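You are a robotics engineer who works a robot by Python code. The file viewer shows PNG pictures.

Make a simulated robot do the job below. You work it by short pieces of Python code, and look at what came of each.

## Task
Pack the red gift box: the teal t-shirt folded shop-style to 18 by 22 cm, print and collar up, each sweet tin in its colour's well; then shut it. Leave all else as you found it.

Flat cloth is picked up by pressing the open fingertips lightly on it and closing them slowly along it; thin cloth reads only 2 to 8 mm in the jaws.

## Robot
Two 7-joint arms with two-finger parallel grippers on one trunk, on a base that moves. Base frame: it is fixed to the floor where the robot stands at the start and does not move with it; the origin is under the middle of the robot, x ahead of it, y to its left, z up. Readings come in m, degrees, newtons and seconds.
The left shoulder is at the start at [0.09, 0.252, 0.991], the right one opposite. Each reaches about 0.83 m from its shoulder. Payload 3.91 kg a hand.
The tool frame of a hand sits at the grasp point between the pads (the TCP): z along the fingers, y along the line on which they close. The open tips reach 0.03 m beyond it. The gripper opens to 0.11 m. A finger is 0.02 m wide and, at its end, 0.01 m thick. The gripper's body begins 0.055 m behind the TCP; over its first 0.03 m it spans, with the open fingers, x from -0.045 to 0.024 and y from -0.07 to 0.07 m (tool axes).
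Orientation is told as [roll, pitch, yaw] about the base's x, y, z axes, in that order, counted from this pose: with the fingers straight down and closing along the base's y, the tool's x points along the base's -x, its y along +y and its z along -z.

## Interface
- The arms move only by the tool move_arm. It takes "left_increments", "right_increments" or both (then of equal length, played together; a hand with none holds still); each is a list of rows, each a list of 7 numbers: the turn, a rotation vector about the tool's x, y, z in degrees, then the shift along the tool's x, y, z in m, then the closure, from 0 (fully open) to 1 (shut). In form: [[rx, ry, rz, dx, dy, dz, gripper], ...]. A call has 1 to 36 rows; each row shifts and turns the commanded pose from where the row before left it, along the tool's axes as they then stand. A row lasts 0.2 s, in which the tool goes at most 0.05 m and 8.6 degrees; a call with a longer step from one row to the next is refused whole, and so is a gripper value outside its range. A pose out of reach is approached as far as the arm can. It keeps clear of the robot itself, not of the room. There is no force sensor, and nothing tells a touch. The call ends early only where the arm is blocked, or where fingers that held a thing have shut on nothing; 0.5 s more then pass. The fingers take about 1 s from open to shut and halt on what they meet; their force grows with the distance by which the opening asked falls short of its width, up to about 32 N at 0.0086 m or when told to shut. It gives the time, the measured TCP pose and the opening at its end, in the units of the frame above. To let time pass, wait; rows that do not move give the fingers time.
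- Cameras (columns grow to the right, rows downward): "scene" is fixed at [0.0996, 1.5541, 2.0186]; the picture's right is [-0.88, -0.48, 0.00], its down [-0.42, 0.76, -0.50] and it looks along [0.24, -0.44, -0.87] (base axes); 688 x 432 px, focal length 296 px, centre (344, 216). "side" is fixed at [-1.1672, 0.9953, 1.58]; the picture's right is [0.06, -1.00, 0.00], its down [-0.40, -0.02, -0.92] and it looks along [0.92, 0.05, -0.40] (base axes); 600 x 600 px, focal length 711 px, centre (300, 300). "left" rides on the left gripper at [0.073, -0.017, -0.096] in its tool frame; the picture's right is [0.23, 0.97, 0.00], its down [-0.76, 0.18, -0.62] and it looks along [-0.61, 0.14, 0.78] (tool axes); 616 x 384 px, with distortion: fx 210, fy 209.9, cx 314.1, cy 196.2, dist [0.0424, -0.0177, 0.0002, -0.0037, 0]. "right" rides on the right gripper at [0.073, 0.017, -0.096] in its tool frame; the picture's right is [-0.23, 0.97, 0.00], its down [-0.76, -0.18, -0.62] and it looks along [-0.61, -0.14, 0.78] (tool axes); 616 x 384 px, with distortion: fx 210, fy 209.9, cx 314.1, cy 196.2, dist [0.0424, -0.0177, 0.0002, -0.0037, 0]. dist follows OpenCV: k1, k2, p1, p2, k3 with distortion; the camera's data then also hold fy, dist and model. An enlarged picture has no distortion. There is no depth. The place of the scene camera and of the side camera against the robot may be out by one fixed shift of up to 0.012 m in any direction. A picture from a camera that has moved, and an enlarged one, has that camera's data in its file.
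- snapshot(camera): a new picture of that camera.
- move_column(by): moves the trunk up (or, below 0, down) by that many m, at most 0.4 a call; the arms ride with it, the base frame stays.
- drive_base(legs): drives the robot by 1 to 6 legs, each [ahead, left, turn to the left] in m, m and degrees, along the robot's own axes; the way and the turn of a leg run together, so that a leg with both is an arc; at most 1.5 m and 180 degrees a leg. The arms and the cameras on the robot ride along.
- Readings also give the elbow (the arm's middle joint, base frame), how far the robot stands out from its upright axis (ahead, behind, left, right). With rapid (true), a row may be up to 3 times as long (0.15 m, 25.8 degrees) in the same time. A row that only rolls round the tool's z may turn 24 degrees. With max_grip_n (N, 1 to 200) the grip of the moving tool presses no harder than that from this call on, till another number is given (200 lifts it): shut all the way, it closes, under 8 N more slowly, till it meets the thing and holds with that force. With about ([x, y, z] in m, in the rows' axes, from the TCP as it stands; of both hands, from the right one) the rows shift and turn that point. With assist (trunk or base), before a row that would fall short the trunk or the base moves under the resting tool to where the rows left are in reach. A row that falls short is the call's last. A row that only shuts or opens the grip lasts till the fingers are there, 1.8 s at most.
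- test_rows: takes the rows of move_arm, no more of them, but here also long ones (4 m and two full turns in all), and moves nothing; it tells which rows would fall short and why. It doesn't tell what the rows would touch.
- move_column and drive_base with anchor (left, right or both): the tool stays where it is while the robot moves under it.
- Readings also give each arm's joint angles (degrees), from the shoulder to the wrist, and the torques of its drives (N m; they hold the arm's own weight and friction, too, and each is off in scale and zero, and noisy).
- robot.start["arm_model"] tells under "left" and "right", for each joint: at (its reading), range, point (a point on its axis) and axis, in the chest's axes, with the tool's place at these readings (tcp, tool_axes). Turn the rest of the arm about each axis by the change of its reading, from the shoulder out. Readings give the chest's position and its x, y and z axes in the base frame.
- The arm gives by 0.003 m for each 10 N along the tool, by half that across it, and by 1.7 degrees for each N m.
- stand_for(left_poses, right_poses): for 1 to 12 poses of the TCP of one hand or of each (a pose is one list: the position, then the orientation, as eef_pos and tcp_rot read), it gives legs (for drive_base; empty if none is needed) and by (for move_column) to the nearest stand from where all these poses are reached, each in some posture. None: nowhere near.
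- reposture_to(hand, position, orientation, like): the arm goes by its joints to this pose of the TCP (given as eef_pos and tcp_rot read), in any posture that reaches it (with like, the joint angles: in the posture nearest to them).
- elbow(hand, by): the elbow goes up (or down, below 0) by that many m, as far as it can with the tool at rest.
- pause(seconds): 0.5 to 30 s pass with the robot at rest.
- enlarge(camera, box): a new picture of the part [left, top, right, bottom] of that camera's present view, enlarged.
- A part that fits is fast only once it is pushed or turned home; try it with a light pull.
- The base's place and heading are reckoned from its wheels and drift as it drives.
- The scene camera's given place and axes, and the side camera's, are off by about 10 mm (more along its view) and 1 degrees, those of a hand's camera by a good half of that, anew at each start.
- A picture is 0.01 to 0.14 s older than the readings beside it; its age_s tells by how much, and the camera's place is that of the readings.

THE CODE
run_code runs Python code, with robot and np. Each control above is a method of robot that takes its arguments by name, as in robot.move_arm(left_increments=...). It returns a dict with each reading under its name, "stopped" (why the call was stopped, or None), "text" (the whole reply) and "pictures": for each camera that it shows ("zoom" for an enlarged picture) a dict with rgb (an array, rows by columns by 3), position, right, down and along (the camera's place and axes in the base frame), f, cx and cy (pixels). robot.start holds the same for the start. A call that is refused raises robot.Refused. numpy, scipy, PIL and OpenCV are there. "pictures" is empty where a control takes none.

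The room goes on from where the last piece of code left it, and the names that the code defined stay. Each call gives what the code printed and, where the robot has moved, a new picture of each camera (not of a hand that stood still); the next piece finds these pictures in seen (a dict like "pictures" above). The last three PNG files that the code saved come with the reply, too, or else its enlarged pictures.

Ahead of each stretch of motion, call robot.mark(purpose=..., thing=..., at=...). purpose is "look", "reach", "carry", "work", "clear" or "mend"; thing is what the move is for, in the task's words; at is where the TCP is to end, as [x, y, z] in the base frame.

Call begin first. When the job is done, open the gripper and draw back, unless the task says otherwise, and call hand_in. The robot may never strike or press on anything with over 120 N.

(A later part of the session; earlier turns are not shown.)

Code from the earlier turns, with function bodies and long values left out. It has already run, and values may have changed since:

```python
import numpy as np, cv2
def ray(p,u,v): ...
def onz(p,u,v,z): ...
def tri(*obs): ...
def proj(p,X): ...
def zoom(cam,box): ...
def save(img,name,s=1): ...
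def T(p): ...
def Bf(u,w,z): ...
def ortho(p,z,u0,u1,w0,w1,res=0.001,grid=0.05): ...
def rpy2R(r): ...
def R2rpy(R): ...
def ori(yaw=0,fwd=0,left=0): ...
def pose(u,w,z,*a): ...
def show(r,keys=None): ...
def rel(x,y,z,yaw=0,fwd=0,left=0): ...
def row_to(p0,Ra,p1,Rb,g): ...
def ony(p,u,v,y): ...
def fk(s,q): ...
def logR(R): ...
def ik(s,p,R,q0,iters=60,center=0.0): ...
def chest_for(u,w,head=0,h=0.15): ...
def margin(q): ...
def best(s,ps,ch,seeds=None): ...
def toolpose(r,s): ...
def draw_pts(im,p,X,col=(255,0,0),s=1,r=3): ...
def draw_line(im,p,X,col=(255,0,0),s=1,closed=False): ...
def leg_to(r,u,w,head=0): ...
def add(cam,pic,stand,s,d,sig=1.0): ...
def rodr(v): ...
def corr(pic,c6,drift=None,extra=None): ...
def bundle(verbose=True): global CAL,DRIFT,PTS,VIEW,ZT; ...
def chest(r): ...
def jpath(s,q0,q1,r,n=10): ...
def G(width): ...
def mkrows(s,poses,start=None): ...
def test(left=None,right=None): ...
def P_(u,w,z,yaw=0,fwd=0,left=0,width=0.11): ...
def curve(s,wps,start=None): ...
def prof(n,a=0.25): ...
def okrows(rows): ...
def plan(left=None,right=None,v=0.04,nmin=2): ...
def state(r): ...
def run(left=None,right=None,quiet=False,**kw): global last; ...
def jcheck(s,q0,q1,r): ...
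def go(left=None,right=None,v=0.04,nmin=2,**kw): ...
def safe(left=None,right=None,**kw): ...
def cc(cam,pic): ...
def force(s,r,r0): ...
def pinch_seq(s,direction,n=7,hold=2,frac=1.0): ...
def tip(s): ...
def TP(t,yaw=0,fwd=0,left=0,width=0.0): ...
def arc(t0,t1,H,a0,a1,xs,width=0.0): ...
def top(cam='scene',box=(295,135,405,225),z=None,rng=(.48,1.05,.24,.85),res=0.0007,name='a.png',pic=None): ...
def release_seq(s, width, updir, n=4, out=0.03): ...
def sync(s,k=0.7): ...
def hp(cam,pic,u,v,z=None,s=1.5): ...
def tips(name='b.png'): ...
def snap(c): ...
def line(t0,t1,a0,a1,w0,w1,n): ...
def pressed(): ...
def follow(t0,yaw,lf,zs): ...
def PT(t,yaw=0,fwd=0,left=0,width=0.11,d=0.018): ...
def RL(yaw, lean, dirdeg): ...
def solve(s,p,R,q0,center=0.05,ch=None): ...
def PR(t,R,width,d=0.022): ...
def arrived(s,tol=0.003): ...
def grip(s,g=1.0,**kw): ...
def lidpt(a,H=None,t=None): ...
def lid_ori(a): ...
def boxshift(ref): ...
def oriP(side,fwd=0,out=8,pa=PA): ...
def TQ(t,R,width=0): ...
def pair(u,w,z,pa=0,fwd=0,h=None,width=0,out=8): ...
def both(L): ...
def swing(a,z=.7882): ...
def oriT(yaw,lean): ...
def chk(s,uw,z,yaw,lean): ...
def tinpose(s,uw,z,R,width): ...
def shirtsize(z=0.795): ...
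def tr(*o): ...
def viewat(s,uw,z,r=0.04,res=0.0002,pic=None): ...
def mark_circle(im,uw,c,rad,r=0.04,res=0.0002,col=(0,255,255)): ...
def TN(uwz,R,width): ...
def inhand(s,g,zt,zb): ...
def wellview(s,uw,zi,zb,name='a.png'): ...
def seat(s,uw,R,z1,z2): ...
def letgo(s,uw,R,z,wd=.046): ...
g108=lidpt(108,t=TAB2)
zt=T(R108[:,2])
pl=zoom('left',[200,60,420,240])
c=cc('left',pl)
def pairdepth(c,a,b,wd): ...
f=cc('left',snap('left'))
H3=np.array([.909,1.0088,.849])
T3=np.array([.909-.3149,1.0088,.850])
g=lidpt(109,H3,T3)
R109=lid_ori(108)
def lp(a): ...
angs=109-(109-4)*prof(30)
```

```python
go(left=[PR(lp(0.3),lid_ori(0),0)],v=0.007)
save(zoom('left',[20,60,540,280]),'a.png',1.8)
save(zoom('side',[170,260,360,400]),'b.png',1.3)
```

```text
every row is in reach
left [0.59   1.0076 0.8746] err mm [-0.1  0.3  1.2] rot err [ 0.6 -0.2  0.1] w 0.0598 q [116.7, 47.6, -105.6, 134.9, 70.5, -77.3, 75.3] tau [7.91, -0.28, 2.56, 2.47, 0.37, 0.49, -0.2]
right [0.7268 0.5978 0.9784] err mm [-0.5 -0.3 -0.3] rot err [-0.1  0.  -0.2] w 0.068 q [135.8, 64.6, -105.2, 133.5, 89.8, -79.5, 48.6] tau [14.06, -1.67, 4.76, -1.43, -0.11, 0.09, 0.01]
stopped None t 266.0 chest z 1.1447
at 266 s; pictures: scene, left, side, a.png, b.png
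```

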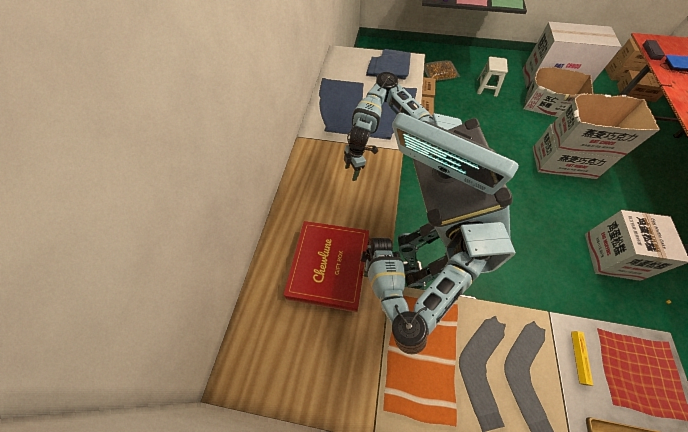

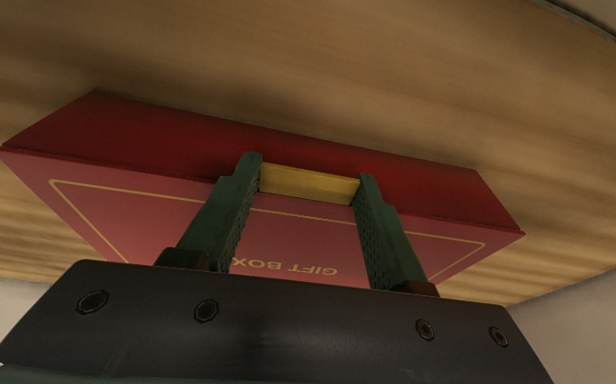

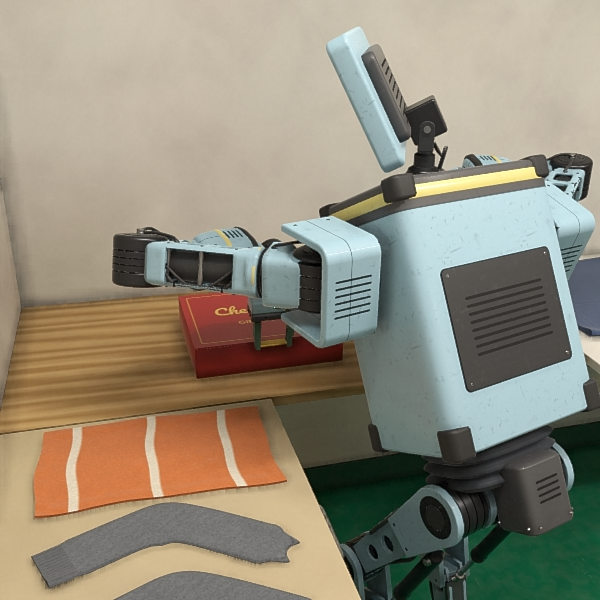

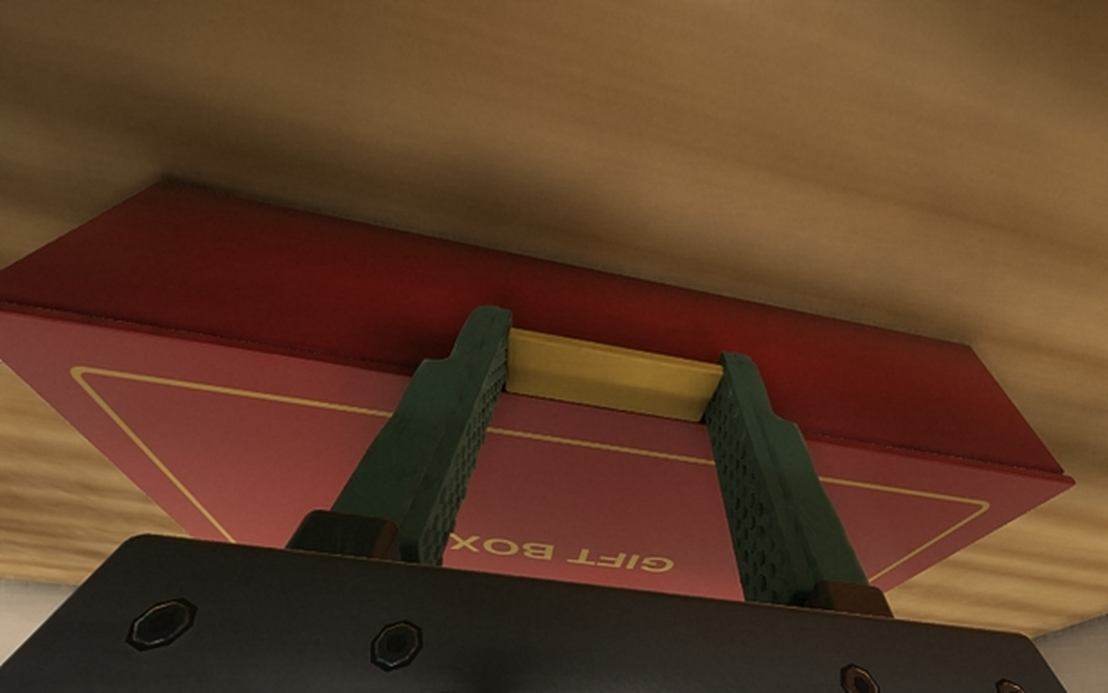

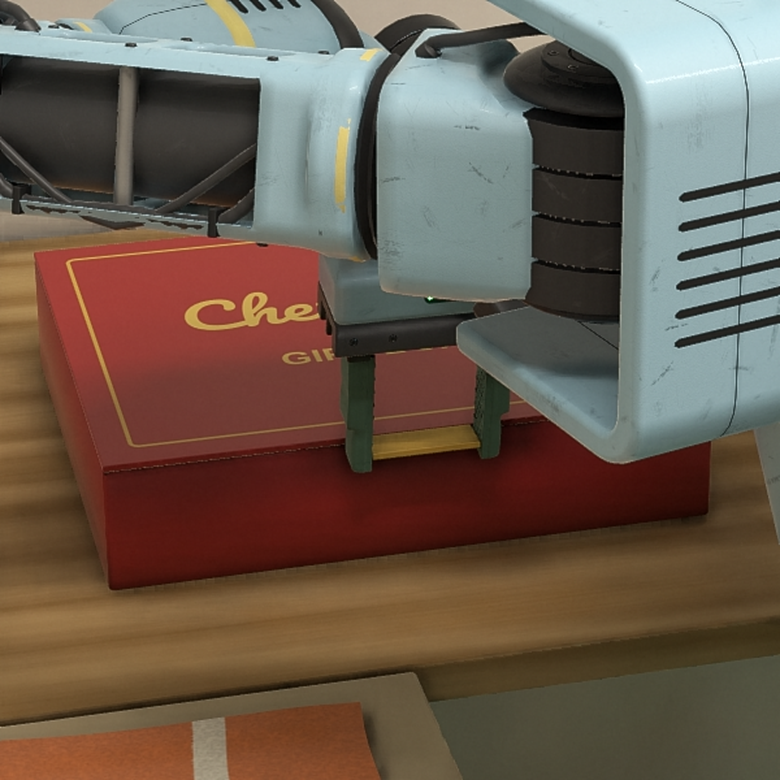

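```python
g0=lp(0.3);R8=lid_ori(0)
robot.mark(purpose='clear',thing='red gift box',at=list(PR([.62,1.27,.98],oriT(10,8),.11)[0]))
safe(left=[PR(g0,R8,.08)])
go(left=[PR(g0+[-.008,0,.03],R8,.085),PR([.59,1.05,.94],R8,.10),PR([.62,1.27,.98],oriT(10,8),.11)],v=0.04)
save(zoom('side',[170,260,360,400]),'a.png',1.3)
p=top('scene',(265,190,405,330),z=0.857,rng=(.52,1.0,.76,1.25),res=0.0006,name='b.png')
save(np.hstack([robot.start['pictures']['scene']['rgb'],snap('scene')['rgb']]),'c.png',1.3)
```

```text
every row is in reach
left [0.5891 1.0075 0.8721] err mm [-0.9  0.2 -1.3] rot err [-0.   0.2  0.1] w 0.0797 q [116.4, 47.9, -105.7, 134.7, 70.7, -76.8, 74.8] tau [9.61, 0.15, 4.54, 1.57, 0.02, 0.2, -0.05]
right [0.7268 0.5977 0.9783] err mm [-0.5 -0.4 -0.4] rot err [-0.1  0.  -0.2] w 0.068 q [135.8, 64.6, -105.2, 133.5, 89.8, -79.5, 48.6] tau [14.97, -1.63, 5.02, -1.34, -0.1, 0.05, 0.0]
stopped None t 266.5 chest z 1.1446
every row is in reach
left [0.6165 1.27   1.0005] err mm [-0.4  0.5 -1.3] rot err [-0.3  0.2 -0.3] w 0.11 q [130.1, 76.1, -96.5, 109.6, 91.8, -88.1, 28.3] tau [8.88, -3.71, 4.48, 0.79, -0.08, 0.24, 0.08]
right [0.7269 0.5977 0.9783] err mm [-0.4 -0.4 -0.4] rot err [-0.1  0.  -0.2] w 0.068 q [135.6, 64.6, -105.3, 133.4, 89.5, -79.3, 48.6] tau [14.63, -2.31, 4.75, -1.25, -0.13, 0.08, -0.02]
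stopped None t 269.3 chest z 1.1461
at 269 s; pictures: scene, left, side, a.png, b.png, c.png
```

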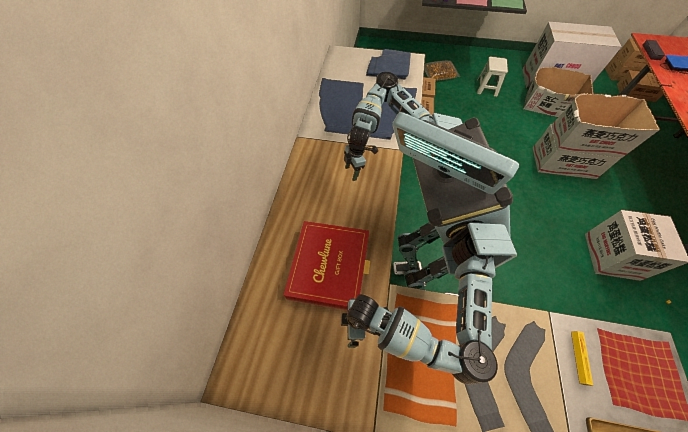

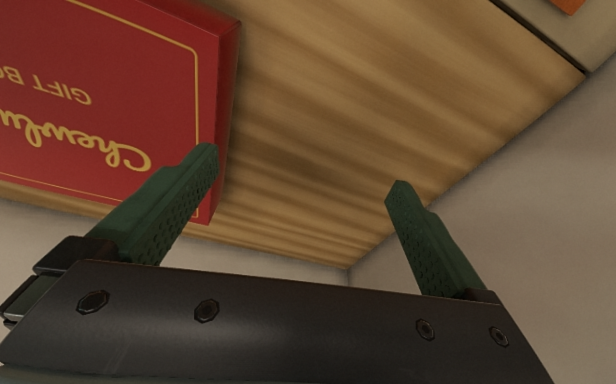

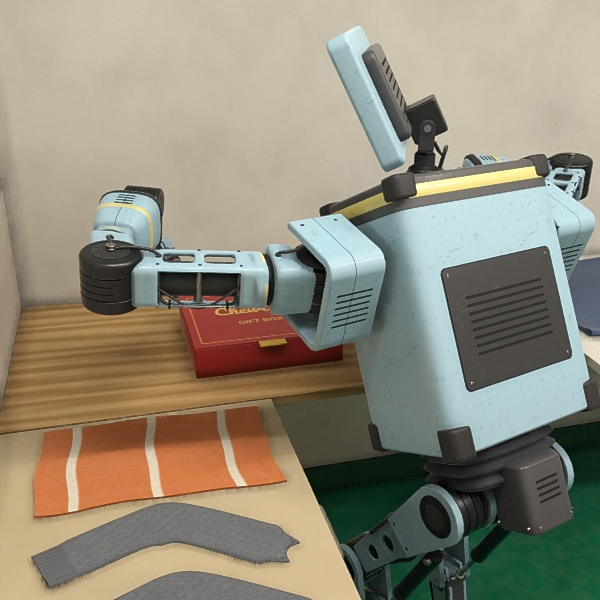

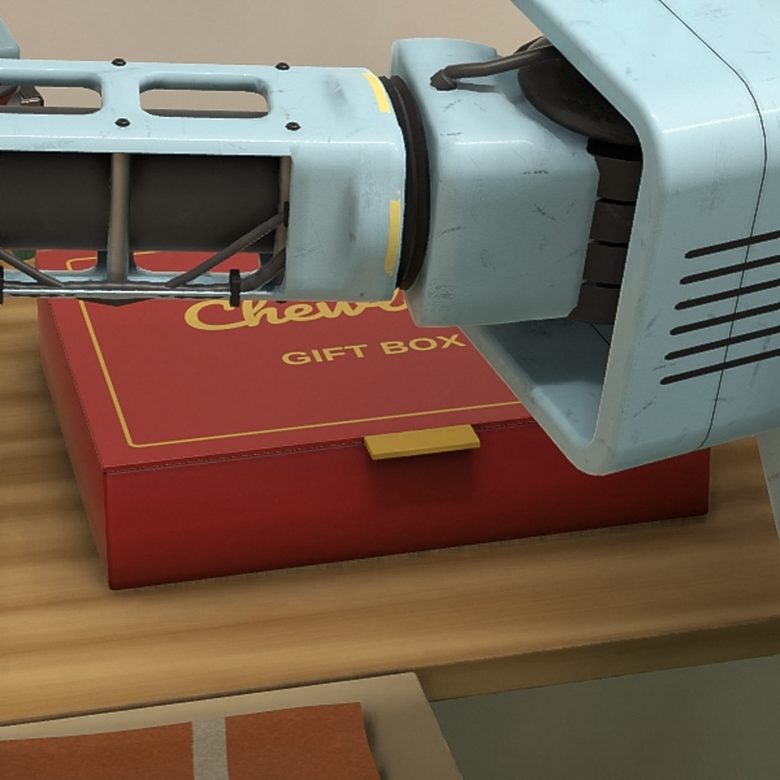

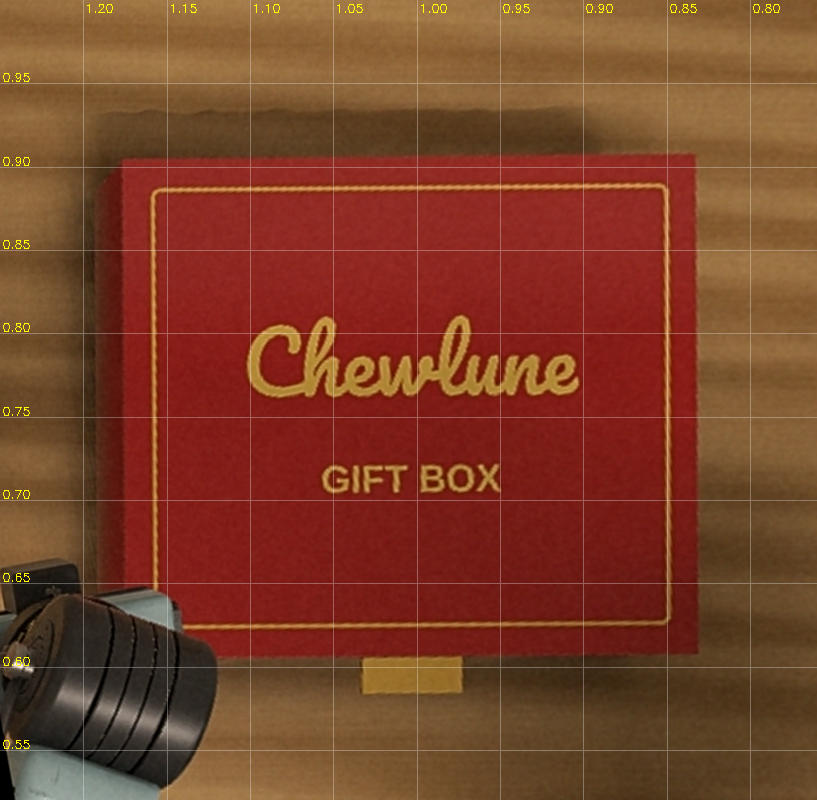

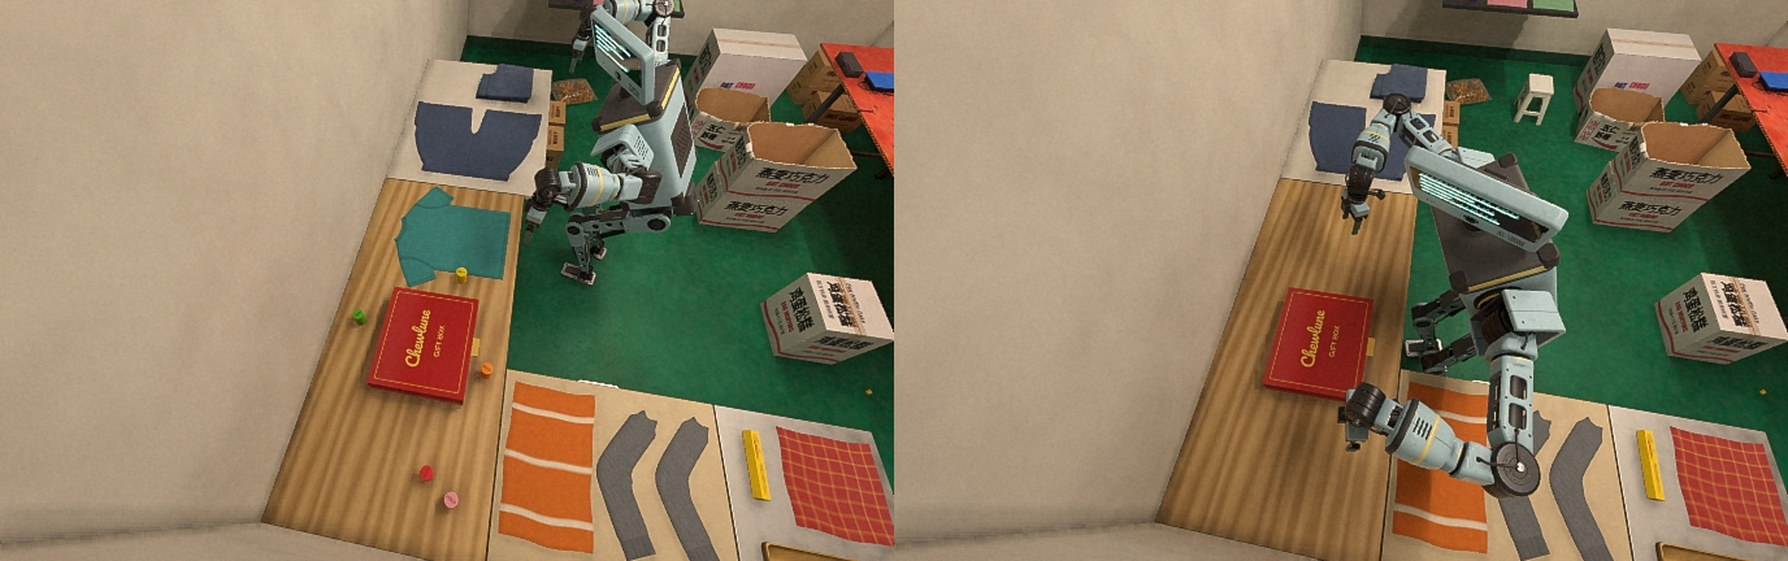

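Request:
hand_in()

```text
Handed in.
```

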